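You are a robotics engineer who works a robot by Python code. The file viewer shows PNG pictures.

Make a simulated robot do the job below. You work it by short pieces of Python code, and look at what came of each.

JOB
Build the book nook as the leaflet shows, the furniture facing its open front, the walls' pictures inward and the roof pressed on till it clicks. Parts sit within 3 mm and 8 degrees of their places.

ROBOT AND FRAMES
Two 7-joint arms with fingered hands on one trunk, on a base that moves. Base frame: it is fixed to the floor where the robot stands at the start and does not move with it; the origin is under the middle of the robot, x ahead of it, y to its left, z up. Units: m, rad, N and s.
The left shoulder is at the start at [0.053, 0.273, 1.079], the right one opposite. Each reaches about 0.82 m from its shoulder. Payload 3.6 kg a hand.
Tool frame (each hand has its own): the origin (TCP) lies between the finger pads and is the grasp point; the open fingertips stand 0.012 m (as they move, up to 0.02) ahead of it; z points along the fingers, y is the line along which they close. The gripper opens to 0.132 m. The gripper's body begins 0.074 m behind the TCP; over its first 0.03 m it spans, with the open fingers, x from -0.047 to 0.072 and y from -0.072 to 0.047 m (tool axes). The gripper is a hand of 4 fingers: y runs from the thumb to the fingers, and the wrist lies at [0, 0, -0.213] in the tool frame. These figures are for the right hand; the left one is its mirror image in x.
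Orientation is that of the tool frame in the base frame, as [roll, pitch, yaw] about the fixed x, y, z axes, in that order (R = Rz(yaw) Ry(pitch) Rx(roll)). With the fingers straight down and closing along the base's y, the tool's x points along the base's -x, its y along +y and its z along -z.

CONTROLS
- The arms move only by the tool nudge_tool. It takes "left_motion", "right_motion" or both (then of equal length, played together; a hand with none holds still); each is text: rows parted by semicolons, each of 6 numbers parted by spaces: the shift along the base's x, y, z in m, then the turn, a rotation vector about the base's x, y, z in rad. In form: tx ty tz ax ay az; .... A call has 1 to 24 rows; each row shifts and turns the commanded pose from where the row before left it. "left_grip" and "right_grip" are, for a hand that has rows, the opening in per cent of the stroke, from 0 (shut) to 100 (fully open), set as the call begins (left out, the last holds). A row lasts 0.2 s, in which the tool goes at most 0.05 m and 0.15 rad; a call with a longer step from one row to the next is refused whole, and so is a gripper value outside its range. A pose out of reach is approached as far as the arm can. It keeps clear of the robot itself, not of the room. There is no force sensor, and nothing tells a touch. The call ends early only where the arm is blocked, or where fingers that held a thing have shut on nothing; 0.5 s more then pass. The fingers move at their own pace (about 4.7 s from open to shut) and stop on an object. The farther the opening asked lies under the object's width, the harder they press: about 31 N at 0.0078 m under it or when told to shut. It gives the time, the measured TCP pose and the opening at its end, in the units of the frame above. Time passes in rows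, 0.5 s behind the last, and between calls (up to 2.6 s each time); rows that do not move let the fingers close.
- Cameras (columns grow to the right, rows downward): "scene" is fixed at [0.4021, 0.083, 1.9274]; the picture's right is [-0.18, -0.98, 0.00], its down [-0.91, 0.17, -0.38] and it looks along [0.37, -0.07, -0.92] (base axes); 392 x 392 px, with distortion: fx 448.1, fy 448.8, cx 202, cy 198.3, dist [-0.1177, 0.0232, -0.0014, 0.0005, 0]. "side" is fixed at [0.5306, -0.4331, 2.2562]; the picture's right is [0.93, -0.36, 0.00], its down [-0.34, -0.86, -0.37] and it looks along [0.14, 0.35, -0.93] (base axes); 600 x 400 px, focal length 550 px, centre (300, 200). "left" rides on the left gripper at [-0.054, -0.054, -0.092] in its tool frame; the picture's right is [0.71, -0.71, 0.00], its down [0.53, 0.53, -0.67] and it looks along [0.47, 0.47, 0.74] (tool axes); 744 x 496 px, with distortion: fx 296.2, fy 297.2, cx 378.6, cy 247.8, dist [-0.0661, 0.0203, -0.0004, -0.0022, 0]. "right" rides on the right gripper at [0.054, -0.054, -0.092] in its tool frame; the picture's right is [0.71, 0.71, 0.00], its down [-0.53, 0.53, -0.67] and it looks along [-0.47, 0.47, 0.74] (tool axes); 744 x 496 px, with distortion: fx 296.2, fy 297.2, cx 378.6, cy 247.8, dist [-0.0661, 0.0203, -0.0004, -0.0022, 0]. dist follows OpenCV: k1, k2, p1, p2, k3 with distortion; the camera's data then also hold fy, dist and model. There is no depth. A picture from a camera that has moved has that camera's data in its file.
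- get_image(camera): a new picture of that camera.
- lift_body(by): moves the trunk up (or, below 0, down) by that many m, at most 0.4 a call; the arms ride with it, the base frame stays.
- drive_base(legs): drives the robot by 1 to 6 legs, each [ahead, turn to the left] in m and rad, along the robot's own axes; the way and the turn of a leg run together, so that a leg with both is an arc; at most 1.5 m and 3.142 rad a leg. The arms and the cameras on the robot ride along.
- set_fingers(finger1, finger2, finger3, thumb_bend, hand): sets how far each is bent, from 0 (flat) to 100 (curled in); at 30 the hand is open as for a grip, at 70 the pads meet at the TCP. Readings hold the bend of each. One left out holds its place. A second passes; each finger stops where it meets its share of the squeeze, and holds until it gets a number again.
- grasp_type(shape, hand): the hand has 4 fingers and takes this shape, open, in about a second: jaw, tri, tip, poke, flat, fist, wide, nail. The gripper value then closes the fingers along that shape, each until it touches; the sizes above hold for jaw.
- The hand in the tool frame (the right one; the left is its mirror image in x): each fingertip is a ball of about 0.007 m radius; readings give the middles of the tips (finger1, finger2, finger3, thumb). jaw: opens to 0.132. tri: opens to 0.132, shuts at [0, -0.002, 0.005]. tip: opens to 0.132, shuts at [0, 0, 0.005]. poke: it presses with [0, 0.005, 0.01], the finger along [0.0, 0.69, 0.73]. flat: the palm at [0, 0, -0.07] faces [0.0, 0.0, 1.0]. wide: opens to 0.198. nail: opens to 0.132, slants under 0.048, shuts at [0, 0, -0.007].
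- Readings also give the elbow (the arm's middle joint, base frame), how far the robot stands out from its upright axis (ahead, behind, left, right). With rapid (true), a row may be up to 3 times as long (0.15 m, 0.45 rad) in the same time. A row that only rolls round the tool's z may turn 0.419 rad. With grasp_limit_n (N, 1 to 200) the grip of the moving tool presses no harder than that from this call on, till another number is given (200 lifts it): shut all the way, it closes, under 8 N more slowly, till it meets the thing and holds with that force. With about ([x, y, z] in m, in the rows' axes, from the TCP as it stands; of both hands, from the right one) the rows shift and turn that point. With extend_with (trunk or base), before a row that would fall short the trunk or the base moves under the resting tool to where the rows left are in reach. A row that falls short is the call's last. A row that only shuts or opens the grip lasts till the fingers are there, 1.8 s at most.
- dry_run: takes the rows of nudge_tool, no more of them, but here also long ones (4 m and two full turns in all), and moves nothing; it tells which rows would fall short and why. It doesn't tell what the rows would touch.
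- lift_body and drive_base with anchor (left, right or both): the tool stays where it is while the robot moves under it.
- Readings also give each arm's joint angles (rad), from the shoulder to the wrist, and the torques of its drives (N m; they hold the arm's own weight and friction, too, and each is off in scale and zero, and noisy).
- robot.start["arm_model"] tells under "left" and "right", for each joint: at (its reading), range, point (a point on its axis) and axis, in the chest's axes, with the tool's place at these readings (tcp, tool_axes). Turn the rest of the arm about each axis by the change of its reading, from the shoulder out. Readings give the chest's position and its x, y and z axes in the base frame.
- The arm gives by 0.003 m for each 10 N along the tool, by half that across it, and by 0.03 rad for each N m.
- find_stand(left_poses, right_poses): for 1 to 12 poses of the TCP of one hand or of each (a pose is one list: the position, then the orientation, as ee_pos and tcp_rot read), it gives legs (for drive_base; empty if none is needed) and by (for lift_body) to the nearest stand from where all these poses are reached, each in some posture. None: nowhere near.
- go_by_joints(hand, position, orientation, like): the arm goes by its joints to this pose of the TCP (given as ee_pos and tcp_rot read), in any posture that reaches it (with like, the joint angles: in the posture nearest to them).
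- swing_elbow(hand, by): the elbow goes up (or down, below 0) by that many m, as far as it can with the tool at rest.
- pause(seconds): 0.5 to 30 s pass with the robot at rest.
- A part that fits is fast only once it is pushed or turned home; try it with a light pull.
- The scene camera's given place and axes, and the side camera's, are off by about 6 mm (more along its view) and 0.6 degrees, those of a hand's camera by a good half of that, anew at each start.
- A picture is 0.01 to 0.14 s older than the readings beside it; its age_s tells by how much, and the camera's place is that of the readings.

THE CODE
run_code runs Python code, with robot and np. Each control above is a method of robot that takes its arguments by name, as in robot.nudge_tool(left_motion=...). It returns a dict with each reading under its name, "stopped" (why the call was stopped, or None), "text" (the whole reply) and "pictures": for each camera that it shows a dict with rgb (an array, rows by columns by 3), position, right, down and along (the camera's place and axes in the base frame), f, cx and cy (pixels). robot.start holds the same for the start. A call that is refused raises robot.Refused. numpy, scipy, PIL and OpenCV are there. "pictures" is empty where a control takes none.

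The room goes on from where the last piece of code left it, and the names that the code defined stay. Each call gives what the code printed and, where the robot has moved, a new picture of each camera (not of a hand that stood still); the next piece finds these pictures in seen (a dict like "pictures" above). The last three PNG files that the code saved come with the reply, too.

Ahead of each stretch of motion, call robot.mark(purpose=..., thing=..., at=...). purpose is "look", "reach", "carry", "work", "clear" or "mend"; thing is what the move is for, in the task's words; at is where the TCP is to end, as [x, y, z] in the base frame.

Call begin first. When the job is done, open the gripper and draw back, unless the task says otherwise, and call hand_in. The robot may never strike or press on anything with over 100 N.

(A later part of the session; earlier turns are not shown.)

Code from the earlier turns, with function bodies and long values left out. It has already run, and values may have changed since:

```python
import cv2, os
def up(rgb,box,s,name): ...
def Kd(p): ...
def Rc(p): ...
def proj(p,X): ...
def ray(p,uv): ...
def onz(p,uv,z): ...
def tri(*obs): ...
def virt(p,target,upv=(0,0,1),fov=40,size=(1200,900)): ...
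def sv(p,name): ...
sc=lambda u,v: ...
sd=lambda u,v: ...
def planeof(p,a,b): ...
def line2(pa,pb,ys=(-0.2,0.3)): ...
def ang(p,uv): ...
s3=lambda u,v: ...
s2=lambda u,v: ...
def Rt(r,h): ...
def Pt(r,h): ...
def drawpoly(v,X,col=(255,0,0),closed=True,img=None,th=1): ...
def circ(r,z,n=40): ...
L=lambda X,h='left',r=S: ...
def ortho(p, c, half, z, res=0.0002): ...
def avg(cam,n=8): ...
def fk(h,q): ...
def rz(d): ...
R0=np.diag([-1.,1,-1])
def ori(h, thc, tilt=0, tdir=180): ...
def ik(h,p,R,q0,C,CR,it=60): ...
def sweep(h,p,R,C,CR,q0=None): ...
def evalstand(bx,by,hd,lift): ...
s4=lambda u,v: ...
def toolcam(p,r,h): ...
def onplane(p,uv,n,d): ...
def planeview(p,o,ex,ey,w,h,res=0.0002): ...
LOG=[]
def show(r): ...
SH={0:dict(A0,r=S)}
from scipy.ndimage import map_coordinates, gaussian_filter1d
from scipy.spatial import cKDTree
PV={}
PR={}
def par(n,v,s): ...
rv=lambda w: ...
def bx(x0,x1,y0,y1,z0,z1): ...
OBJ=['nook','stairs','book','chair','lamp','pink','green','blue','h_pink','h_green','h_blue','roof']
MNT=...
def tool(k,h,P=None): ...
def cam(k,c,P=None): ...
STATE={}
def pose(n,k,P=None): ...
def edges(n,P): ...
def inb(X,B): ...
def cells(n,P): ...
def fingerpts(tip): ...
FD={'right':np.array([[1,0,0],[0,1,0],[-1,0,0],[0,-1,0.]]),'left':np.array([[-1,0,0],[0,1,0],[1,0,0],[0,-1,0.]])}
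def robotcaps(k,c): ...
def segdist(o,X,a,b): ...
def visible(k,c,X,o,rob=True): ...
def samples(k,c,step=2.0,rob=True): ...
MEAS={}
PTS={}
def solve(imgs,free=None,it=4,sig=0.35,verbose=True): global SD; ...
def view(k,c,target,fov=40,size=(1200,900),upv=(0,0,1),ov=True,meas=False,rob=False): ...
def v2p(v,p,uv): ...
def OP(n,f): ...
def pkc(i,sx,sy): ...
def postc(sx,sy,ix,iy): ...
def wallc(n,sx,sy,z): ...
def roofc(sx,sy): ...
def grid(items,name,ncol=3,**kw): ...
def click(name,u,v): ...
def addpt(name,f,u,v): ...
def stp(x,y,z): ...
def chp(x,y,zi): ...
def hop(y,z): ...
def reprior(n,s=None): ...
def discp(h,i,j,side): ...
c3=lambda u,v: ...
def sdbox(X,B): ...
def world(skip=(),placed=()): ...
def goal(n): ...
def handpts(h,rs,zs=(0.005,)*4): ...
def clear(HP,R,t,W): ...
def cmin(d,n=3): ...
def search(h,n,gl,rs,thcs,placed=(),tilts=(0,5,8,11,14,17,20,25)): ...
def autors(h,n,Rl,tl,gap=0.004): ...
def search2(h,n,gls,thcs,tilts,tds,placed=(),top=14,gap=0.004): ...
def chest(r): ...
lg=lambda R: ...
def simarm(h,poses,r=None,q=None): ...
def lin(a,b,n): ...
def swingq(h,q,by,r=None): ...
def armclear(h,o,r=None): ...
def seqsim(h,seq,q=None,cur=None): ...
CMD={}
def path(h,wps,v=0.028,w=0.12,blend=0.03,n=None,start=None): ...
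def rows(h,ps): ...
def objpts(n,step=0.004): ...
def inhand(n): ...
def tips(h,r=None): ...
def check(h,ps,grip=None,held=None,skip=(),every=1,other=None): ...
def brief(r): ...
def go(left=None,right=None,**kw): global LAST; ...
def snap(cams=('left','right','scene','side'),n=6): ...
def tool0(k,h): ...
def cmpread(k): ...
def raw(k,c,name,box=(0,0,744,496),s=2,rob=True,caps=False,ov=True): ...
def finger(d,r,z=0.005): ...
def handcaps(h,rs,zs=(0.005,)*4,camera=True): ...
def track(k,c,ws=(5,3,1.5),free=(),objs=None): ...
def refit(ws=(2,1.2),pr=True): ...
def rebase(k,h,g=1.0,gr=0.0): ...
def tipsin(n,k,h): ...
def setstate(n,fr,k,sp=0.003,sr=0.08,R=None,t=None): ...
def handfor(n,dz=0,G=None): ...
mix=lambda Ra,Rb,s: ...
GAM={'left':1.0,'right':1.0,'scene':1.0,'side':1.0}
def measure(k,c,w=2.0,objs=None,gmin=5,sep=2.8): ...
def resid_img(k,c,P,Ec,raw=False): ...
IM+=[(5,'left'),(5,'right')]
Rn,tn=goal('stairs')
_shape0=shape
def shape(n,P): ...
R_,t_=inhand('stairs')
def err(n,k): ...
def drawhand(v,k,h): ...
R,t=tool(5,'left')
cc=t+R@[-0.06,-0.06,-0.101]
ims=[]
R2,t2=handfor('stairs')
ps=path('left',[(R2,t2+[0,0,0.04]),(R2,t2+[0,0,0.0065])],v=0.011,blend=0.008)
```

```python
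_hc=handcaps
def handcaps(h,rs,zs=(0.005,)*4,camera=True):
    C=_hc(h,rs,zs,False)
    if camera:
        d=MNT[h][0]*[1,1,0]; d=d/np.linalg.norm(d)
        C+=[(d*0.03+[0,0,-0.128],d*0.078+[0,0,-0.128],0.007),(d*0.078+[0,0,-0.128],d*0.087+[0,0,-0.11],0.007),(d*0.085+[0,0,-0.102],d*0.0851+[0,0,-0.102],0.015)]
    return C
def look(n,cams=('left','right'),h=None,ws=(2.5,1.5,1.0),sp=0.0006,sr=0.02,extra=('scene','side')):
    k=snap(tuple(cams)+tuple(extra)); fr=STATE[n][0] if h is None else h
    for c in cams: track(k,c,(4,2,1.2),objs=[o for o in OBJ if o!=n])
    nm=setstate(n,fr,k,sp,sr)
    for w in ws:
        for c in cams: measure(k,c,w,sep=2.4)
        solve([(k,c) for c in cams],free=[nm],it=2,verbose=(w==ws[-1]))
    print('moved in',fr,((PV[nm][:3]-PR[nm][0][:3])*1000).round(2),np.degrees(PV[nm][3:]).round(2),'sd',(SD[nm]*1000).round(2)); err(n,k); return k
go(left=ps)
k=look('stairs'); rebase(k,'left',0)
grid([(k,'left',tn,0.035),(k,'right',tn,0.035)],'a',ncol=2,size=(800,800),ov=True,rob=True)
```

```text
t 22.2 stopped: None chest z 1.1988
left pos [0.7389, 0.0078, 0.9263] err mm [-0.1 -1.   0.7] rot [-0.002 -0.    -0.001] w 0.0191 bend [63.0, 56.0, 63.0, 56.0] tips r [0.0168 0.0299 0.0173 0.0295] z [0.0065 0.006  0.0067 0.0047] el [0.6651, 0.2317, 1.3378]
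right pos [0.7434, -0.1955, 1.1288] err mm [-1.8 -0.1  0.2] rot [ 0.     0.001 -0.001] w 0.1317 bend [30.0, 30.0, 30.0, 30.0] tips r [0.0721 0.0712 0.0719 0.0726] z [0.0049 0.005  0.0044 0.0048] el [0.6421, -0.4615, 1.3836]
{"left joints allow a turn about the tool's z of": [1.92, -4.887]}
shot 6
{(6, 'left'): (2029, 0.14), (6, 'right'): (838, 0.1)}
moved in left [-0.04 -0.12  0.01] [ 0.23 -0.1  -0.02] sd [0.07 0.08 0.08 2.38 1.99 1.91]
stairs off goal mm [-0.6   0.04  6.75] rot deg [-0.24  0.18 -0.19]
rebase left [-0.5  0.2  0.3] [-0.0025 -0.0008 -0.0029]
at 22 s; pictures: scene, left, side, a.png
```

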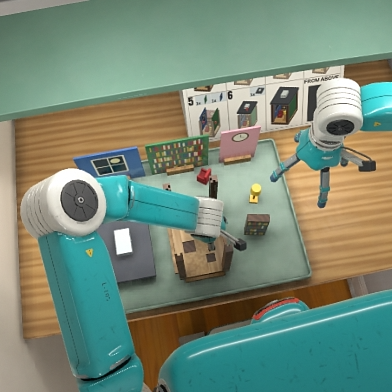

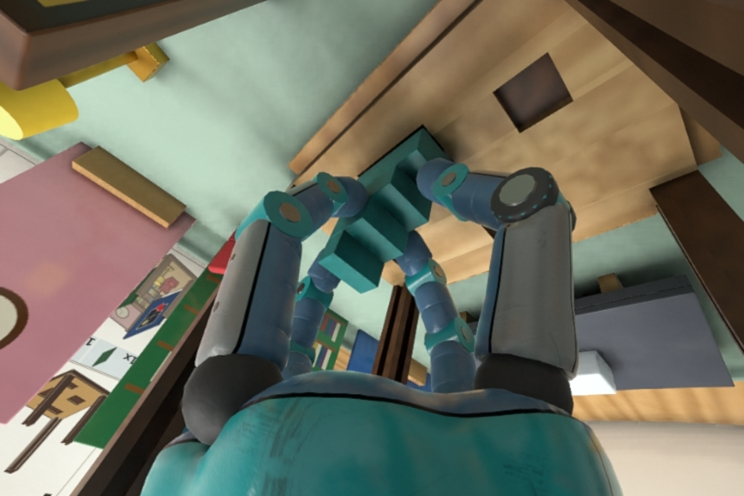

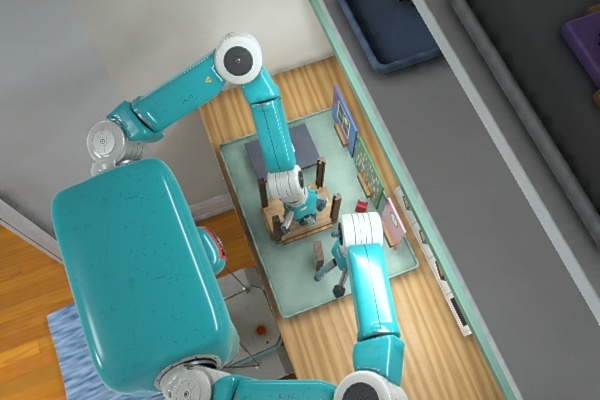

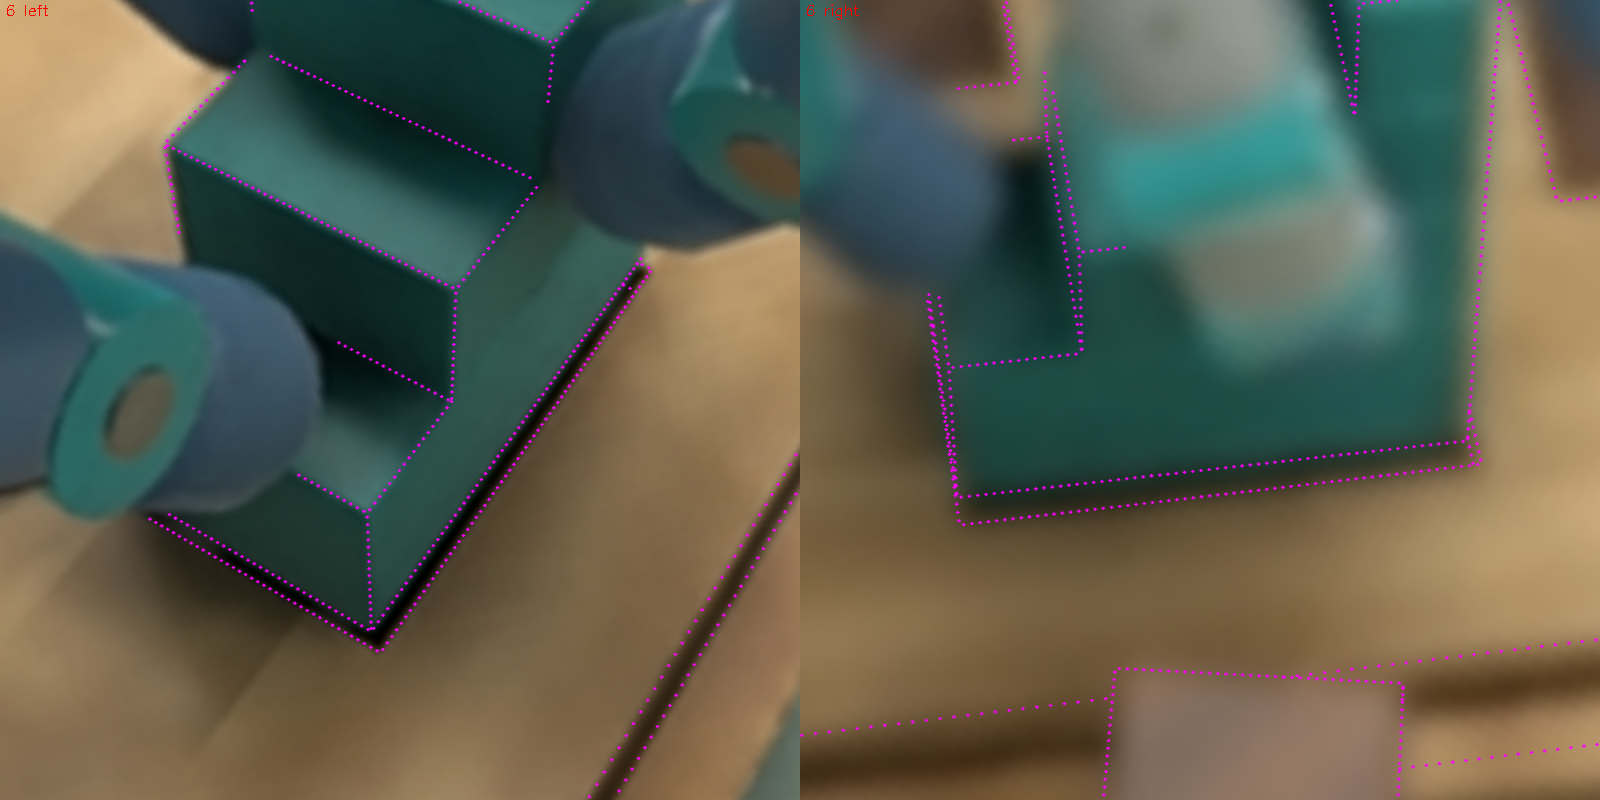

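```python
rebase(k,'left',1,1); R2,t2=handfor('stairs')
ps=[(R2,t2+[0,0,z]) for z in (0.006,0.005,0.0035,0.0015,-0.0003)]
go(left=ps)
k=look('stairs'); rebase(k,'left',0)
grid([(k,'left',tn,0.035),(k,'right',tn,0.035)],'a',ncol=2,size=(800,800),ov=True,rob=True)
print(LOG[-2][1]['left_joint torques'],LOG[-1][1]['left_joint torques'])
```

```text
rebase left [-0.5  0.2  0.3] [-0.0025 -0.0008 -0.0029]
t 23.6 stopped: None chest z 1.1988
left pos [0.7383, 0.0087, 0.9168] err mm [-0.7 -0.1 -2.1] rot [ 0.003 -0.006 -0.003] w 0.0191 bend [63.0, 56.0, 63.0, 56.0] tips r [0.0168 0.0299 0.0173 0.0295] z [0.0065 0.006  0.0067 0.0047] el [0.6694, 0.2332, 1.3304]
right pos [0.7434, -0.1956, 1.1289] err mm [-1.8 -0.2  0.3] rot [ 0.     0.001 -0.001] w 0.1317 bend [30.0, 30.0, 30.0, 30.0] tips r [0.0721 0.0712 0.0719 0.0726] z [0.0049 0.005  0.0044 0.0048] el [0.6421, -0.4615, 1.3836]
{"left joints allow a turn about the tool's z of": [1.92, -5.061]}
shot 7
{(7, 'left'): (1967, 0.14), (7, 'right'): (833, 0.1)}
moved in left [-0.03 -0.06 -0.1 ] [ 0.08  0.06 -0.13] sd [0.07 0.12 0.09 3.31 1.83 2.17]
stairs off goal mm [ 0.21  0.57 -0.23] rot deg [ 0.16 -0.22 -0.05]
rebase left [0.1 0.5 0. ] [ 0.0022 -0.0055 -0.0032]
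[11.82, 5.61, 3.77, -0.67, -0.17, -0.01, -0.01] [12.24, 4.32, 4.28, -1.0, -0.18, 0.02, 0.04]
at 24 s; pictures: scene, left, side, a.png
```

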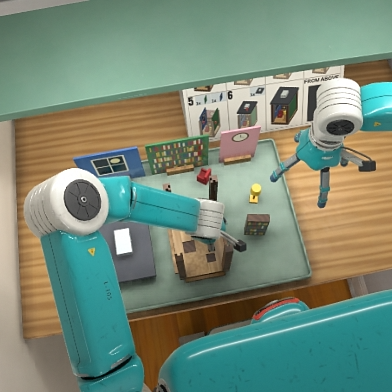

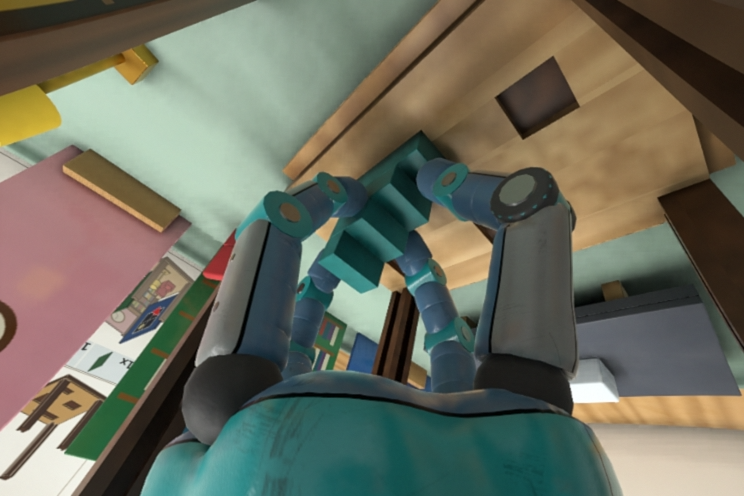

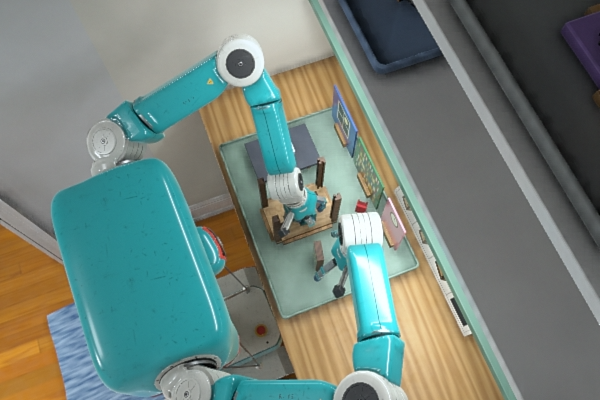

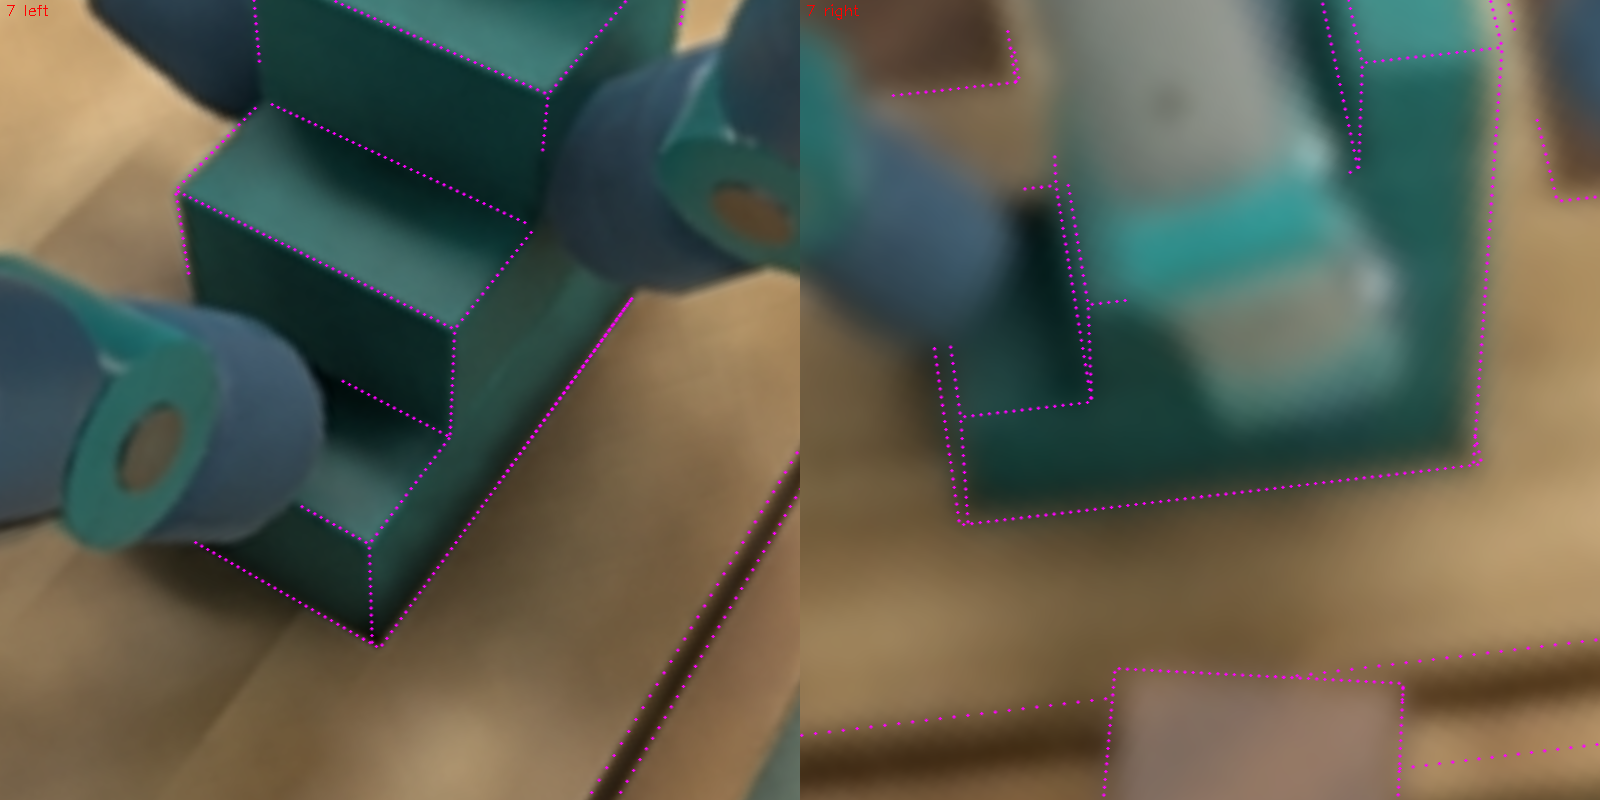

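```python
setstate('stairs','world',k)
print('book'); search2('right','book',[np.array([0,0,0.091]),np.array([0,0,0.087])],[-56.8],(0,4,8),range(150,290,15),top=6)
print('lamp'); search2('right','lamp',[np.array([0,0,0.066]),np.array([0,0,0.063])],[-150.8,-105,-60.8,-15,29.2,75],(0,6,9,12,15),range(0,75,10),placed=('book',),top=22)
print('chair'); th=np.degrees(PV['chair'][2])
search2('right','chair',[np.array([0,0,0.016]),np.array([0.006,0,0.017]),np.array([0.0108,0,0.037]),np.array([0.0108,0,0.03])],[th-45-360,th+45-360],(0,5,10,15,20),range(150,290,15),placed=('book','lamp'),top=22)
```

```text
book
[0.    0.    0.091] -56.8 8 210 [0.036 0.022 0.036 0.022] [('lamp', 48.1), ('stairs', 63.3)] [('nook', 6.9), ('stairs', 31.1)]
[0.    0.    0.087] -56.8 8 210 [0.036 0.022 0.036 0.022] [('lamp', 46.1), ('stairs', 61.1)] [('nook', 6.9), ('stairs', 28.0)]
[0.    0.    0.091] -56.8 4 210 [0.036 0.022 0.036 0.022] [('lamp', 46.9), ('stairs', 61.4)] [('nook', 6.7), ('stairs', 32.4)]
[0.    0.    0.087] -56.8 4 240 [0.036 0.02  0.036 0.02 ] [('lamp', 45.0), ('stairs', 59.9)] [('nook', 4.4), ('stairs', 28.6)]
[0.    0.    0.091] -56.8 0 150 [0.036 0.02  0.036 0.02 ] [('lamp', 46.6), ('stairs', 59.5)] [('nook', 3.0), ('stairs', 33.8)]
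[0.    0.    0.087] -56.8 0 150 [0.036 0.02  0.036 0.02 ] [('lamp', 44.4), ('stairs', 57.4)] [('nook', -0.6), ('stairs', 30.5)]
lamp
[0.    0.    0.066] -60.8 15 30 [0.024 0.024 0.024 0.024] [('pink', 41.9), ('nook', 42.5)] [('nook', 13.2), ('stairs', 32.2)]
[0.    0.    0.063] -60.8 15 30 [0.024 0.024 0.024 0.024] [('pink', 41.4), ('nook', 42.5)] [('nook', 13.2), ('stairs', 30.1)]
[0.    0.    0.066] -150.8 15 10 [0.024 0.022 0.024 0.022] [('pink', 42.8), ('nook', 46.7)] [('nook', 12.8), ('stairs', 26.5)]
[0.    0.    0.063] -150.8 15 0 [0.024 0.022 0.024 0.022] [('pink', 42.1), ('nook', 48.4)] [('nook', 11.0), ('stairs', 23.9)]
[0.    0.    0.066] -150.8 12 30 [0.022 0.022 0.022 0.022] [('nook', 44.0), ('pink', 50.9)] [('nook', 10.4), ('stairs', 30.7)]
[0.    0.    0.066] -60.8 12 30 [0.022 0.022 0.022 0.022] [('nook', 44.0), ('pink', 47.5)] [('nook', 10.4), ('stairs', 35.0)]
[0.    0.    0.063] -60.8 12 30 [0.022 0.022 0.022 0.022] [('nook', 44.0), ('pink', 47.0)] [('nook', 10.4), ('stairs', 33.0)]
[0.    0.    0.063] -150.8 12 10 [0.024 0.022 0.024 0.022] [('nook', 46.5), ('pink', 47.9)] [('nook', 8.6), ('stairs', 25.8)]
[0.    0.    0.066] 29.2 15 60 [0.022 0.024 0.022 0.024] [('pink', 10.5), ('nook', 33.7)] [('nook', 8.5), ('stairs', 33.3)]
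[0.    0.    0.066] 29.2 12 50 [0.022 0.024 0.022 0.024] [('pink', 9.7), ('nook', 40.6)] [('nook', 8.4), ('stairs', 32.7)]
[0.    0.    0.063] 29.2 12 50 [0.022 0.024 0.022 0.024] [('pink', 9.8), ('nook', 40.6)] [('nook', 8.4), ('stairs', 30.4)]
[0.    0.    0.063] 29.2 15 60 [0.022 0.024 0.022 0.024] [('pink', 10.5), ('nook', 33.1)] [('nook', 8.0), ('stairs', 31.0)]
[0.    0.    0.066] -150.8 9 30 [0.022 0.022 0.022 0.022] [('nook', 44.4), ('pink', 55.4)] [('nook', 5.9), ('stairs', 32.0)]
[0.    0.    0.066] 29.2 9 30 [0.022 0.022 0.022 0.022] [('pink', 9.2), ('nook', 44.4)] [('nook', 5.9), ('stairs', 32.0)]
[0.    0.    0.063] -150.8 9 30 [0.022 0.022 0.022 0.022] [('nook', 44.4), ('table', 53.3)] [('nook', 5.9), ('stairs', 29.7)]
[0.    0.    0.063] 29.2 9 30 [0.022 0.022 0.022 0.022] [('pink', 9.3), ('nook', 44.4)] [('nook', 5.9), ('stairs', 29.7)]
[0.    0.    0.066] -60.8 9 30 [0.022 0.022 0.022 0.022] [('nook', 44.4), ('pink', 53.1)] [('nook', 5.9), ('stairs', 36.4)]
[0.    0.    0.063] -60.8 9 30 [0.022 0.022 0.022 0.022] [('nook', 44.4), ('pink', 52.6)] [('nook', 5.9), ('stairs', 34.5)]
[0.    0.    0.066] -150.8 6 30 [0.022 0.022 0.022 0.022] [('nook', 45.0), ('table', 57.2)] [('nook', 1.7), ('stairs', 33.2)]
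[0.    0.    0.066] 29.2 6 30 [0.022 0.022 0.022 0.022] [('pink', 13.9), ('nook', 45.0)] [('nook', 1.7), ('stairs', 33.2)]
[0.    0.    0.063] -150.8 6 30 [0.022 0.022 0.022 0.022] [('nook', 45.0), ('table', 54.2)] [('nook', 1.7), ('stairs', 30.9)]
[0.    0.    0.063] 29.2 6 30 [0.022 0.022 0.022 0.022] [('pink', 13.5), ('nook', 45.0)] [('nook', 1.7), ('stairs', 30.9)]
chair
[0.0108 0.     0.03  ] -83.39702479866088 0 150 [0.016 0.026 0.016 0.026] [('green', 0.2), ('pink', 1.3)] [('book', 0.4), ('stairs', 2.3)]
[0.0108 0.     0.037 ] -83.39702479866088 0 150 [0.016 0.026 0.016 0.026] [('green', 0.0), ('pink', 1.3)] [('book', 0.4), ('stairs', 7.0)]
[0.0108 0.     0.037 ] -83.39702479866088 5 150 [0.016 0.026 0.016 0.026] [('pink', 4.0), ('green', 7.0)] [('book', -0.0), ('nook', 4.5)]
[0.0108 0.     0.03  ] -83.39702479866088 5 150 [0.016 0.026 0.016 0.026] [('pink', 4.1), ('green', 7.2)] [('book', -0.0), ('stairs', 0.3)]
[0.006 0.    0.017] -83.39702479866088 5 195 [0.02  0.026 0.032 0.026] [('green', 1.1), ('h_green', 1.3)] [('book', -0.3), ('stairs', -0.2)]
[0.    0.    0.016] -83.39702479866088 5 180 [0.026 0.026 0.026 0.026] [('green', -0.4), ('h_green', -0.0)] [('stairs', -0.2), ('book', 2.3)]
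[0.    0.    0.016] -83.39702479866088 10 210 [0.026 0.026 0.026 0.026] [('h_green', 2.1), ('green', 2.4)] [('book', -1.4), ('stairs', -0.6)]
[0.0108 0.     0.03  ] -173.39702479866088 5 285 [0.026 0.016 0.026 0.016] [('pink', -1.9), ('green', -1.6)] [('book', -1.5), ('nook', 1.2)]
[0.0108 0.     0.037 ] -173.39702479866088 5 285 [0.026 0.016 0.026 0.016] [('pink', -2.0), ('green', -1.8)] [('book', -1.5), ('nook', 1.2)]
[0.    0.    0.016] -173.39702479866088 10 255 [0.026 0.026 0.026 0.026] [('green', -2.2), ('nook', -1.3)] [('book', -1.3), ('nook', 0.7)]
[0.006 0.    0.017] -173.39702479866088 10 270 [0.026 0.03  0.026 0.02 ] [('green', -1.9), ('pink', -1.6)] [('book', -2.5), ('stairs', 0.1)]
[0.006 0.    0.017] -83.39702479866088 10 270 [0.02  0.026 0.03  0.026] [('green', -1.9), ('pink', -1.6)] [('book', -2.5), ('stairs', 0.1)]
[0.006 0.    0.017] -83.39702479866088 0 150 [0.02  0.026 0.032 0.026] [('green', -2.6), ('h_green', -0.5)] [('stairs', 1.2), ('book', 2.3)]
[0.0108 0.     0.037 ] -83.39702479866088 10 150 [0.016 0.026 0.016 0.026] [('pink', 7.4), ('nook', 10.2)] [('nook', -3.2), ('book', -0.5)]
[0.0108 0.     0.03  ] -83.39702479866088 10 150 [0.016 0.026 0.016 0.026] [('pink', 7.5), ('nook', 9.4)] [('nook', -3.2), ('stairs', -2.0)]
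[0.    0.    0.016] -173.39702479866088 15 150 [0.026 0.026 0.026 0.026] [('nook', -0.5), ('green', 0.6)] [('stairs', -3.8), ('nook', -1.9)]
[0.    0.    0.016] -83.39702479866088 15 150 [0.026 0.026 0.026 0.026] [('green', 0.6), ('h_green', 0.7)] [('stairs', -3.8), ('nook', -1.9)]
[0.0108 0.     0.03  ] -173.39702479866088 10 270 [0.026 0.016 0.026 0.016] [('pink', -4.2), ('green', 1.8)] [('book', -4.3), ('nook', 3.3)]
[0.0108 0.     0.037 ] -173.39702479866088 10 270 [0.026 0.016 0.026 0.016] [('pink', -4.4), ('green', 1.7)] [('book', -4.3), ('nook', 3.3)]
[0.    0.    0.016] -173.39702479866088 20 150 [0.028 0.026 0.028 0.026] [('table', -0.7), ('nook', -0.6)] [('nook', -4.7), ('stairs', -4.1)]
[0.    0.    0.016] -83.39702479866088 20 150 [0.026 0.028 0.026 0.028] [('table', -0.7), ('nook', -0.6)] [('nook', -4.7), ('stairs', -4.1)]
[0.006 0.    0.017] -173.39702479866088 5 270 [0.026 0.032 0.026 0.02 ] [('nook', -4.7), ('green', -2.5)] [('book', -0.2), ('stairs', 0.5)]
at 24 s; pictures: none, as the robot has not moved
```

```python
def fakeview(h,R,t,rs,X):
    p=dict(SH[0][h]); Q=R@MNT[h][1]; p.update(position=t+R@MNT[h][0],right=Q[:,0],down=Q[:,1],along=Q[:,2]); u=proj(p,X)
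    ok=(u[:,0]>10)&(u[:,0]<734)&(u[:,1]>10)&(u[:,1]<486)
    for a,b,q in handcaps(h,rs,camera=False): ok&=segdist(p['position'],X,t+R@a,t+R@b)>q+0.001
    return ok,visible(None,h,X,p['position'],False),u
Rn0,tn0=pose('nook',None)
KX=np.array([goal(n)[1]+[0,0,0.006] for n in('book','lamp','chair')]+[postc(1,1,.5,1)(PV,None)+[0,0,.001],postc(1,-1,.5,1)(PV,None)+[0,0,.001]])
Rc0,tc0=CMD['left']
for tp,thc,tl,td in [((0.66,0.15,1.12),-190,0,0),((0.66,0.17,1.12),-200,10,270),((0.67,0.18,1.12),-210,15,240),((0.66,0.16,1.10),-180,15,240),((0.64,0.14,1.10),-180,10,240),((0.64,0.14,1.10),-195,10,240),((0.65,0.16,1.08),-195,12,240),((0.64,0.14,1.12),-150,10,240)]:
    Rp=ori('left',thc,tl,td); ps=path('left',[(Rc0,tc0+[0,0,0.13]),(Rp,tp)]); o=simarm('left',ps)
    print(tp,thc,'max y %.3f'%o[:,8].max(),o[-1].round(2),[a.astype(int).tolist() for a in fakeview('left',Rp,np.array(tp),[0.03]*4,KX)])
```

```text
(0.66, 0.15, 1.12) -190 max y 0.402 [ 2.17  1.26 -1.8   2.26 -1.06  1.28 -2.9   0.54  0.4   1.4 ] [[0, 1, 1, 1, 0], [1, 1, 1, 1, 1], [[318, 201], [257, 125], [308, 148], [329, 310], [245, 318]]]
(0.66, 0.17, 1.12) -200 max y 0.386 [ 2.2   1.2  -1.83  2.25 -1.1   1.4  -3.02  0.55  0.39  1.41] [[1, 1, 0, 1, 0], [1, 0, 1, 1, 1], [[295, 232], [217, 174], [272, 184], [326, 335], [246, 364]]]
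(0.67, 0.18, 1.12) -210 max y 0.386 [ 2.25  1.21 -1.87  2.32 -1.23  1.37 -3.12  0.54  0.39  1.42] [[1, 0, 0, 1, 0], [1, 0, 1, 1, 1], [[288, 227], [197, 186], [253, 185], [335, 325], [266, 365]]]
(0.66, 0.16, 1.1) -180 max y 0.360 [ 2.29  1.11 -1.95  2.35 -1.24  1.27 -2.51  0.55  0.36  1.43] [[0, 1, 1, 0, 1], [1, 1, 0, 1, 1], [[238, 187], [153, 92], [224, 126], [267, 318], [161, 338]]]
(0.64, 0.14, 1.1) -180 max y 0.362 [ 2.28  1.12 -1.89  2.38 -1.18  1.23 -2.48  0.55  0.36  1.43] [[0, 1, 1, 0, 0], [1, 1, 0, 1, 1], [[277, 202], [212, 117], [271, 148], [301, 327], [204, 339]]]
(0.64, 0.14, 1.1) -195 max y 0.365 [ 2.25  1.12 -1.85  2.38 -1.18  1.25 -2.74  0.55  0.37  1.42] [[1, 1, 0, 1, 0], [1, 1, 0, 1, 1], [[309, 220], [235, 157], [291, 172], [349, 335], [265, 359]]]
(0.65, 0.16, 1.08) -195 max y 0.370 [ 2.23  1.13 -1.94  2.4  -1.28  1.23 -2.74  0.56  0.37  1.42] [[1, 1, 0, 1, 0], [1, 1, 1, 1, 1], [[284, 230], [198, 166], [261, 180], [324, 356], [235, 384]]]
(0.64, 0.14, 1.12) -150 max y 0.361 [ 2.36  1.13 -1.91  2.36 -1.1   1.24 -2.02  0.54  0.36  1.44] [[1, 0, 1, 0, 1], [1, 1, 1, 1, 1], [[224, 130], [201, 5], [248, 74], [210, 266], [81, 237]]]
at 24 s; pictures: none, as the robot has not moved
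```

```python
def handmask(v,k,h):
    R,t=tool(k,h); m=np.zeros(v['rgb'].shape[:2],np.uint8)
    for a,b,q in handcaps(h,*tips(h,SH[k]['r'])):
        for X in np.linspace(a,b,25):
            X=t+R@X; u=proj(v,X)[0]; cv2.circle(m,(int(u[0]*16),int(u[1]*16)),int(16*q*v['f']/np.linalg.norm(X-v['position'])),255,-1,cv2.LINE_8,4)
    cv2.drawContours(v['rgb'],cv2.findContours(m,cv2.RETR_LIST,cv2.CHAIN_APPROX_NONE)[0],-1,(255,0,0),1)
ims=[]
for kk,c,h in ((0,'scene','right'),(0,'scene','left'),(0,'side','left'),(1,'scene','left'),(2,'scene','right'),(0,'side','right')):
    R,t=tool(kk,h); cc=t+R@[0,0,-0.08]; v=view(kk,c,cc,np.degrees(0.17/np.linalg.norm(cc-cam(kk,c)['position'])),(600,600),upv=(1,0,0),ov=False); handmask(v,kk,h); ims.append(v['rgb'])
sv(np.vstack([np.hstack(ims[:3]),np.hstack(ims[3:])]),'a.png')
ims=[]
for kk,fi in ((2,0),(3,0),(5,0),(3,3)):
    p=cam(kk,'left'); R,t=tool(kk,'left'); o,ex=((0,-0.007,-0.1),(-1,0,0)) if fi==0 else ((-0.007,0,-0.1),(0,-1,0))
    img=planeview(p,t+R@np.array(o),R@np.array(ex),R[:,2],0.07,0.12,0.0001667)
    rs,zs=tips('left',SH[kk]['r'])
    for X in finger(FD['left'][fi],rs[fi],zs[fi]): cv2.circle(img,(int(X@FD['left'][fi]*6000),int((X[2]+0.1)*6000)),43,(255,255,0),1)
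    ims.append(img)
sv(np.hstack(ims),'b.png')
```

```text
at 24 s; pictures: a.png, b.png
```

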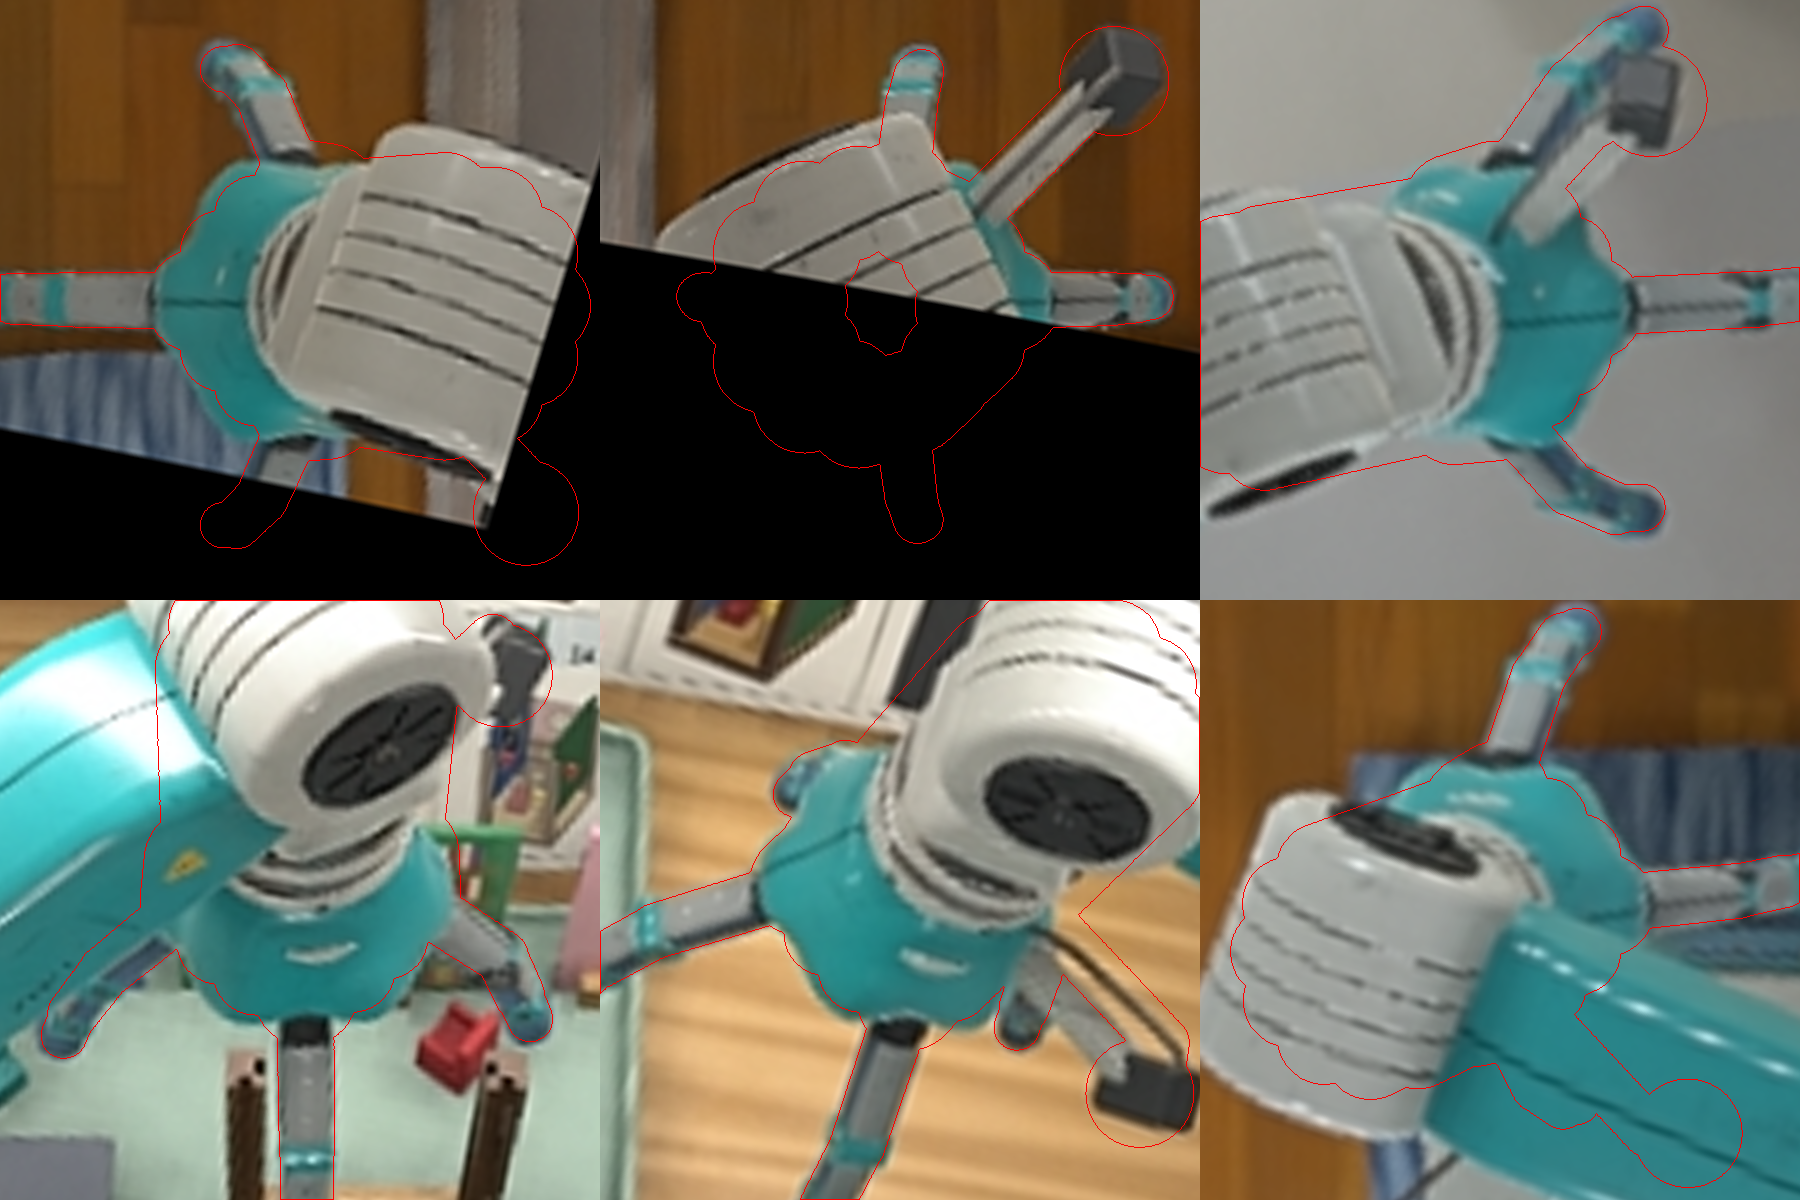

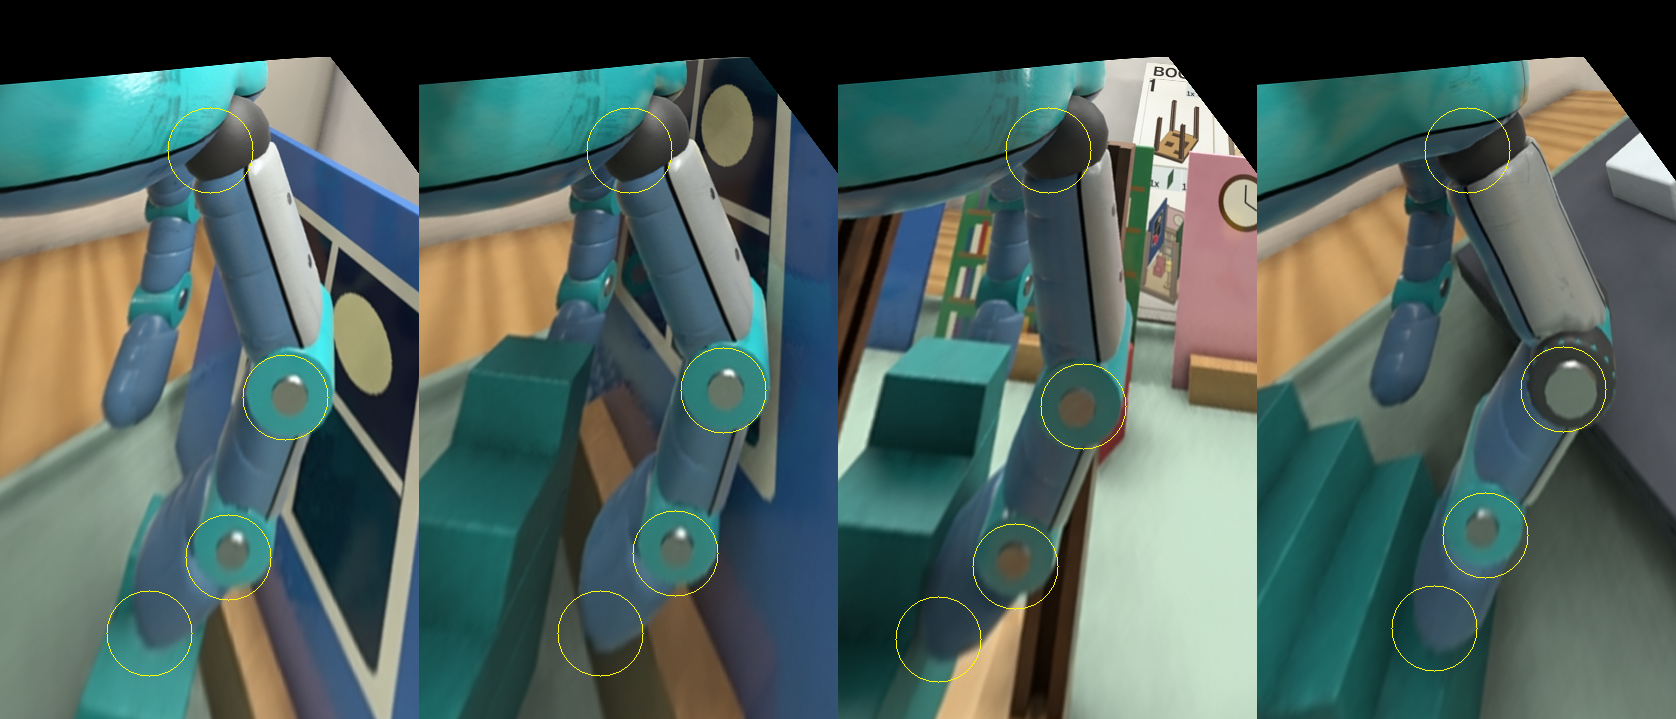

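```python
def handcaps(h,rs,zs=(0.005,)*4,camera=True):
    C=[]
    for d,r,z in zip(FD[h],rs,zs):
        f=finger(d,r,z); C+=[(f[0],f[1],0.0076),(f[1],f[2],0.0074),(f[2],f[3],0.0072)]
    for t in np.radians(np.arange(0,360,12)):
        d=np.array([np.cos(t),np.sin(t),0]); C.append((d*0.0385+[0,0,-0.0775],d*0.0385+[0,0,-0.109],0.006))
    for t in np.radians(np.arange(0,360,30)):
        d=np.array([np.cos(t),np.sin(t),0]); C.append((d*0.022+[0,0,-0.082],d*0.024+[0,0,-0.2],0.012))
    if camera:
        d=MNT[h][0]*[1,1,0]; d=d/np.linalg.norm(d)
        C+=[(d*0.03+[0,0,-0.122],d*0.08+[0,0,-0.104],0.007),(d*0.03+[0,0,-0.131],d*0.085+[0,0,-0.122],0.003),(d*0.085+[0,0,-0.102],d*0.0851+[0,0,-0.102],0.015)]
    return C
from scipy.optimize import minimize
def optgrasp(h,n,gl,thc,placed,x0=(0,0),gap=0.003,free=(),bounds=None,rsf=None):
    W=world((n,),placed); Ro,to=pose(n,None); Rg,tg=goal(n); HP=handpts(h,[0.04]*4); gl=np.array(gl,float)
    W1={k:v for k,v in W.items() if clear(HP,ori(h,thc),to+Ro@gl,{k:v})[k]<0.06}; W2={k:v for k,v in W.items() if clear(HP,R0,tg+Rg@gl,{k:v})[k]<0.06}
    def ev(x):
        tl=np.hypot(x[0],x[1]); td=np.degrees(np.arctan2(x[1],x[0])); R=ori(h,thc,tl,td); t=to+Ro@gl-R[:,2]*0.005; R2=Rg@Ro.T@R; t2=tg+Rg@gl-R2[:,2]*0.005
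        rs=autors(h,n,Ro.T@R,Ro.T@(t-to),gap) if rsf is None else rsf; HP=handpts(h,rs)
        a=clear(HP,R,t,W1); b=clear(HP,R2,t2,W2); return min(min(a.values()),min(b.values())),round(tl,1),round(td),np.round(rs,3),cmin(a,3),cmin(b,3)
    o=minimize(lambda x:-ev(x)[0]*1000+0.02*np.hypot(*x),x0,method='Nelder-Mead',options=dict(initial_simplex=np.array(x0)+np.array([[0,0],[-4,0],[0,4]]),maxfev=45,xatol=0.3,fatol=0.05))
    e=ev(o.x); print('%.1f'%(e[0]*1000),gl,round(thc),*e[1:])
def autors(h,n,Rl,tl,gap=0.004):
    B=cells(n,PV); rs=[]
    for d in FD[h]:
        for r in np.arange(0.008,0.075,0.001):
            f=finger(d,r); X=np.concatenate([np.linspace(f[1],f[2],3),np.linspace(f[2],f[3],3)])@Rl.T+tl
            if sdbox(X,B).min()-0.007>gap-1e-5: break
        rs.append(r)
    return rs
PV['chaird'][:2]=0.014
for gl in ([0,0,0.018],[0.004,0,0.018],[0.011,0,0.038]):
    for dy in (-225,-180,-135,-90,-60,-45,-30,0,30,45,60,90):
        if gl[0]<0.01 and dy%90==0: continue
        optgrasp('right','chair',gl,th+dy-360,('book','lamp'),x0=(-5,0))
```

```text
-7.2 [0.    0.    0.018] -353 3.1 -180 [0.025 0.025 0.025 0.024] [('green', -7.2), ('leaflet', 2.1), ('h_green', 3.1)] [('stairs', 2.3), ('book', 4.0), ('nook', 5.4)]
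-0.5 [0.    0.    0.018] -263 10.0 -143 [0.023 0.025 0.025 0.025] [('green', 0.4), ('h_green', 4.2), ('pink', 6.3)] [('book', -0.5), ('nook', -0.4), ('stairs', 4.2)]
-0.7 [0.    0.    0.018] -188 16.1 163 [0.026 0.025 0.026 0.026] [('green', -0.7), ('nook', -0.6), ('book', -0.3)] [('nook', 1.0), ('book', 2.8), ('stairs', 6.1)]
-6.2 [0.    0.    0.018] -173 9.9 -157 [0.025 0.023 0.025 0.025] [('nook', -6.1), ('green', 2.0), ('h_green', 4.1)] [('nook', -6.2), ('book', 0.0), ('stairs', 0.9)]
-5.7 [0.    0.    0.018] -158 13.5 -151 [0.025 0.025 0.025 0.026] [('green', -5.7), ('table', 6.0), ('nook', 8.3)] [('stairs', -5.7), ('book', -2.2), ('nook', 0.9)]
-1.1 [0.    0.    0.018] -98 18.0 145 [0.025 0.027 0.024 0.027] [('green', -1.1), ('h_green', -0.7), ('table', 2.9)] [('nook', -1.1), ('stairs', 5.6), ('book', 6.3)]
0.9 [0.    0.    0.018] -83 8.7 -163 [0.025 0.025 0.024 0.025] [('green', 0.9), ('h_green', 3.3), ('table', 7.7)] [('stairs', 0.9), ('book', 0.9), ('nook', 3.7)]
-5.3 [0.    0.    0.018] -68 11.7 -153 [0.026 0.025 0.025 0.025] [('green', -5.2), ('pink', 5.2), ('table', 6.8)] [('stairs', -5.3), ('book', -0.1), ('nook', 2.8)]
-7.1 [0.004 0.    0.018] -353 15.2 168 [0.025 0.021 0.025 0.027] [('green', -7.1), ('nook', -3.8), ('table', 4.9)] [('stairs', -4.5), ('nook', -1.2), ('book', -0.2)]
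-0.6 [0.004 0.    0.018] -263 7.7 -141 [0.027 0.025 0.021 0.025] [('green', -0.1), ('h_green', 4.0), ('pink', 4.2)] [('book', -0.6), ('nook', -0.3), ('stairs', 2.8)]
-1.3 [0.004 0.    0.018] -188 13.8 170 [0.026 0.029 0.026 0.021] [('green', -1.3), ('nook', -1.3), ('h_green', 0.6)] [('book', 1.6), ('nook', 2.3), ('stairs', 2.6)]
-3.6 [0.004 0.    0.018] -173 8.8 -115 [0.025 0.027 0.025 0.021] [('green', -3.6), ('nook', -1.1), ('pink', 2.0)] [('nook', -3.6), ('book', -1.2), ('stairs', 1.9)]
-4.3 [0.004 0.    0.018] -158 12.3 -102 [0.025 0.029 0.025 0.022] [('green', -4.2), ('pink', 1.3), ('table', 6.2)] [('stairs', -4.3), ('book', -4.2), ('nook', 2.2)]
-1.4 [0.004 0.    0.018] -98 18.3 140 [0.021 0.027 0.029 0.027] [('h_green', -1.4), ('green', -1.4), ('table', 2.6)] [('nook', -1.4), ('stairs', 2.8), ('book', 5.8)]
0.6 [0.004 0.    0.018] -83 6.8 -168 [0.021 0.025 0.028 0.025] [('green', 0.8), ('h_green', 3.1), ('pink', 6.6)] [('stairs', 0.6), ('book', 0.7), ('nook', 4.9)]
-4.8 [0.004 0.    0.018] -68 12.1 -108 [0.022 0.025 0.029 0.025] [('pink', -4.8), ('green', -3.5), ('table', 6.2)] [('stairs', -4.8), ('book', -4.4), ('nook', 2.2)]
-2.3 [0.011 0.    0.038] -353 14.2 173 [0.025 0.014 0.025 0.014] [('nook', -2.3), ('green', -2.2), ('pink', 9.5)] [('book', -2.2), ('stairs', 2.9), ('nook', 6.7)]
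-1.3 [0.011 0.    0.038] -308 16.2 -150 [0.02  0.019 0.02  0.02 ] [('green', -1.3), ('nook', -0.7), ('pink', 21.6)] [('stairs', -1.2), ('book', -1.2), ('nook', 9.6)]
-0.3 [0.011 0.    0.038] -263 4.3 -148 [0.014 0.024 0.014 0.024] [('green', 0.1), ('pink', 2.3), ('nook', 17.3)] [('book', -0.3), ('nook', 0.1), ('stairs', 9.5)]
-1.4 [0.011 0.    0.038] -218 14.6 -163 [0.019 0.02  0.019 0.02 ] [('nook', -1.4), ('green', -1.4), ('book', 2.2)] [('stairs', -1.2), ('book', 2.2), ('lamp', 7.3)]
5.7 [0.011 0.    0.038] -188 13.0 127 [0.025 0.014 0.025 0.014] [('green', 5.7), ('book', 6.0), ('nook', 8.1)] [('book', 5.7), ('stairs', 8.7), ('lamp', 15.2)]
-2.1 [0.011 0.    0.038] -173 7.9 -103 [0.025 0.014 0.025 0.014] [('green', -2.1), ('pink', -1.7), ('nook', 4.1)] [('book', -2.1), ('nook', -2.0), ('stairs', 8.4)]
-0.1 [0.011 0.    0.038] -158 5.8 -128 [0.025 0.014 0.025 0.014] [('green', -0.1), ('pink', 9.3), ('nook', 15.1)] [('stairs', -0.1), ('book', 0.0), ('nook', 9.6)]
-1.3 [0.011 0.    0.038] -128 15.8 -152 [0.02  0.02  0.02  0.019] [('green', -1.3), ('nook', -0.6), ('pink', 21.9)] [('stairs', -1.3), ('book', -0.6), ('lamp', 9.5)]
-8.2 [0.011 0.    0.038] -98 5.2 24 [0.014 0.025 0.014 0.025] [('green', -8.2), ('pink', 1.4), ('h_green', 22.5)] [('nook', -0.5), ('book', 6.7), ('stairs', 12.5)]
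4.0 [0.011 0.    0.038] -83 10.5 126 [0.014 0.025 0.014 0.025] [('green', 4.0), ('pink', 9.6), ('nook', 12.5)] [('stairs', 4.0), ('nook', 4.0), ('book', 4.0)]
-0.3 [0.011 0.    0.038] -68 6.3 -130 [0.014 0.025 0.014 0.025] [('pink', -0.3), ('green', 0.9), ('nook', 14.8)] [('stairs', -0.3), ('book', -0.3), ('nook', 19.4)]
-5.8 [0.011 0.    0.038] -38 8.2 153 [0.019 0.019 0.019 0.019] [('pink', -5.8), ('green', -5.8), ('nook', 10.1)] [('lamp', 1.1), ('stairs', 1.2), ('book', 10.3)]
at 24 s; pictures: none, as the robot has not moved
```

```python
optgrasp('right','book',[0,0,0.091],-56.8,(),x0=(-4,-2),gap=0.004)
optgrasp('right','lamp',[0,0,0.065],-60.8,('book',),x0=(12,7),gap=0.004)
for t_ in (-86,-89,-92): optgrasp('right','chair',[0.011,0,0.038],t_,('book','lamp'),x0=(-7,9))
optgrasp('right','chair',[0.011,-0.003,0.038],-87,('book','lamp'),x0=(-7,9))
seqR=[('book',(0.72,-0.104,0.964),-57,5,210),('up',(0.76,0.0,1.06),-45,5,222),('put',(0.7786,0.049,0.976),-45,5,222),('lamp',(0.8034,-0.122,0.938),-61,16,30),('put',(0.6725,0.0135,0.95),-45,16,46),('over',(0.86,-0.02,1.07),-86,11,126),('chair',(0.877,-0.018,0.911),-86,11,126),('over',(0.76,0.03,1.09),0,11,210),('put',(0.72,0.059,0.923),42,11,254),('pink',(0.919,-0.104,0.99),180,0,0),('lift',(0.919,-0.104,1.015),180,0,0),('over',(0.8,0.035,1.17),180,0,0),('in',(0.8,0.035,1.0),180,0,0)]
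seqsim('right',seqR)
print(robot.dry_run(right_motion=rows('right',[(ori('right',*s[2:]),np.array(s[1])) for s in seqR]))['text'])
```

```text
10.9 [0.    0.    0.091] -57 44.9 -166 [0.038 0.027 0.038 0.024] [('nook', 47.9), ('lamp', 57.2), ('stairs', 69.6)] [('nook', 10.9), ('stairs', 27.5)]
13.9 [0.    0.    0.065] -61 25.1 32 [0.023 0.023 0.023 0.023] [('pink', 23.1), ('nook', 36.9), ('table', 50.6)] [('nook', 13.9), ('stairs', 26.7), ('book', 33.5)]
4.0 [0.011 0.    0.038] -86 12.5 121 [0.014 0.025 0.014 0.025] [('green', 4.2), ('pink', 10.4), ('nook', 12.8)] [('nook', 4.0), ('stairs', 4.0), ('book', 5.2)]
4.4 [0.011 0.    0.038] -89 14.7 116 [0.014 0.025 0.014 0.025] [('green', 4.4), ('pink', 11.6), ('nook', 13.8)] [('stairs', 4.4), ('nook', 5.0), ('book', 6.6)]
4.8 [0.011 0.    0.038] -92 16.6 115 [0.014 0.026 0.014 0.026] [('green', 5.1), ('pink', 12.2), ('nook', 13.7)] [('stairs', 4.8), ('nook', 4.8), ('book', 7.7)]
4.7 [ 0.011 -0.003  0.038] -87 12.0 115 [0.014 0.022 0.014 0.028] [('green', 4.7), ('pink', 10.9), ('nook', 13.1)] [('stairs', 4.7), ('nook', 4.8), ('book', 5.9)]
  book         [ 1.75  0.59 -1.67  1.93 -1.55  1.13  1.92  0.7  -0.38  1.29] maxy 0.458 lim 0.24 shelf 0.119
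  up           [ 1.89  0.35 -1.49  1.46 -1.3   1.33  1.49  0.69 -0.29  1.31] maxy 0.375 lim 0.61 shelf 0.076
  put          [ 1.78  0.11 -1.57  1.16 -1.37  1.25  1.41  0.69 -0.23  1.25] maxy 0.289 lim 0.51 shelf 0.094
  lamp         [ 1.63  0.38 -1.65  1.19 -1.2   1.48  1.37  0.71 -0.33  1.23] maxy 0.329 lim 0.53 shelf 0.083
  put          [ 1.75  0.05 -1.59  1.27 -1.19  1.47  1.53  0.68 -0.22  1.24] maxy 0.322 lim 0.45 shelf 0.143
  over         [ 1.94  0.13 -1.63  0.84 -1.25  1.54  1.8   0.68 -0.23  1.3 ] maxy 0.241 lim 0.47 shelf -0.014
  chair        [ 1.66 -0.08 -1.76  0.58 -1.36  1.34  1.72  0.67 -0.2   1.19] maxy 0.227 lim 0.32 shelf 0.113
  over         [ 1.96  0.31 -1.47  1.43 -1.34  1.32  0.77  0.68 -0.27  1.33] maxy 0.275 lim 0.40 shelf 0.097
  put          [ 1.68  0.14 -1.6   1.43 -1.55  1.06  0.14  0.7  -0.25  1.22] maxy 0.275 lim 0.55 shelf 0.135
  pink         [ 1.63  0.29 -1.46  0.79 -1.41  1.47 -3.08  0.71 -0.3   1.23] maxy 0.306 lim -0.08 shelf 0.032
  lift         [ 1.67  0.3  -1.44  0.79 -1.39  1.51 -3.08  0.71 -0.3   1.24] maxy 0.301 lim -0.08 shelf 0.010
  over         [ 2.02  0.11 -1.3   0.77 -1.24  1.73 -2.77  0.66 -0.21  1.33] maxy 0.298 lim -0.03 shelf 0.056
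  in           [ 1.75  0.08 -1.45  0.98 -1.38  1.45 -2.66  0.69 -0.23  1.24] maxy 0.230 lim 0.25 shelf 0.052
right hand would fall short: row 2, 3, 4, 5, 6, 7, 8, 9, 10, 11, 12, 13 (row 2: the arm would meet the other arm; short by 0.054 m and 0.07 rad; the last pose is in reach with the trunk moved by -0.1 m; with extend_with the robot looks for a place from which the rows are in reach)
right fingertips at the last pose, as now bent (base frame): [[0.748, 0.086, 0.997], [0.85, 0.086, 0.997], [0.85, -0.016, 0.997], [0.747, -0.017, 0.997]]
at 24 s; pictures: scene, side
```

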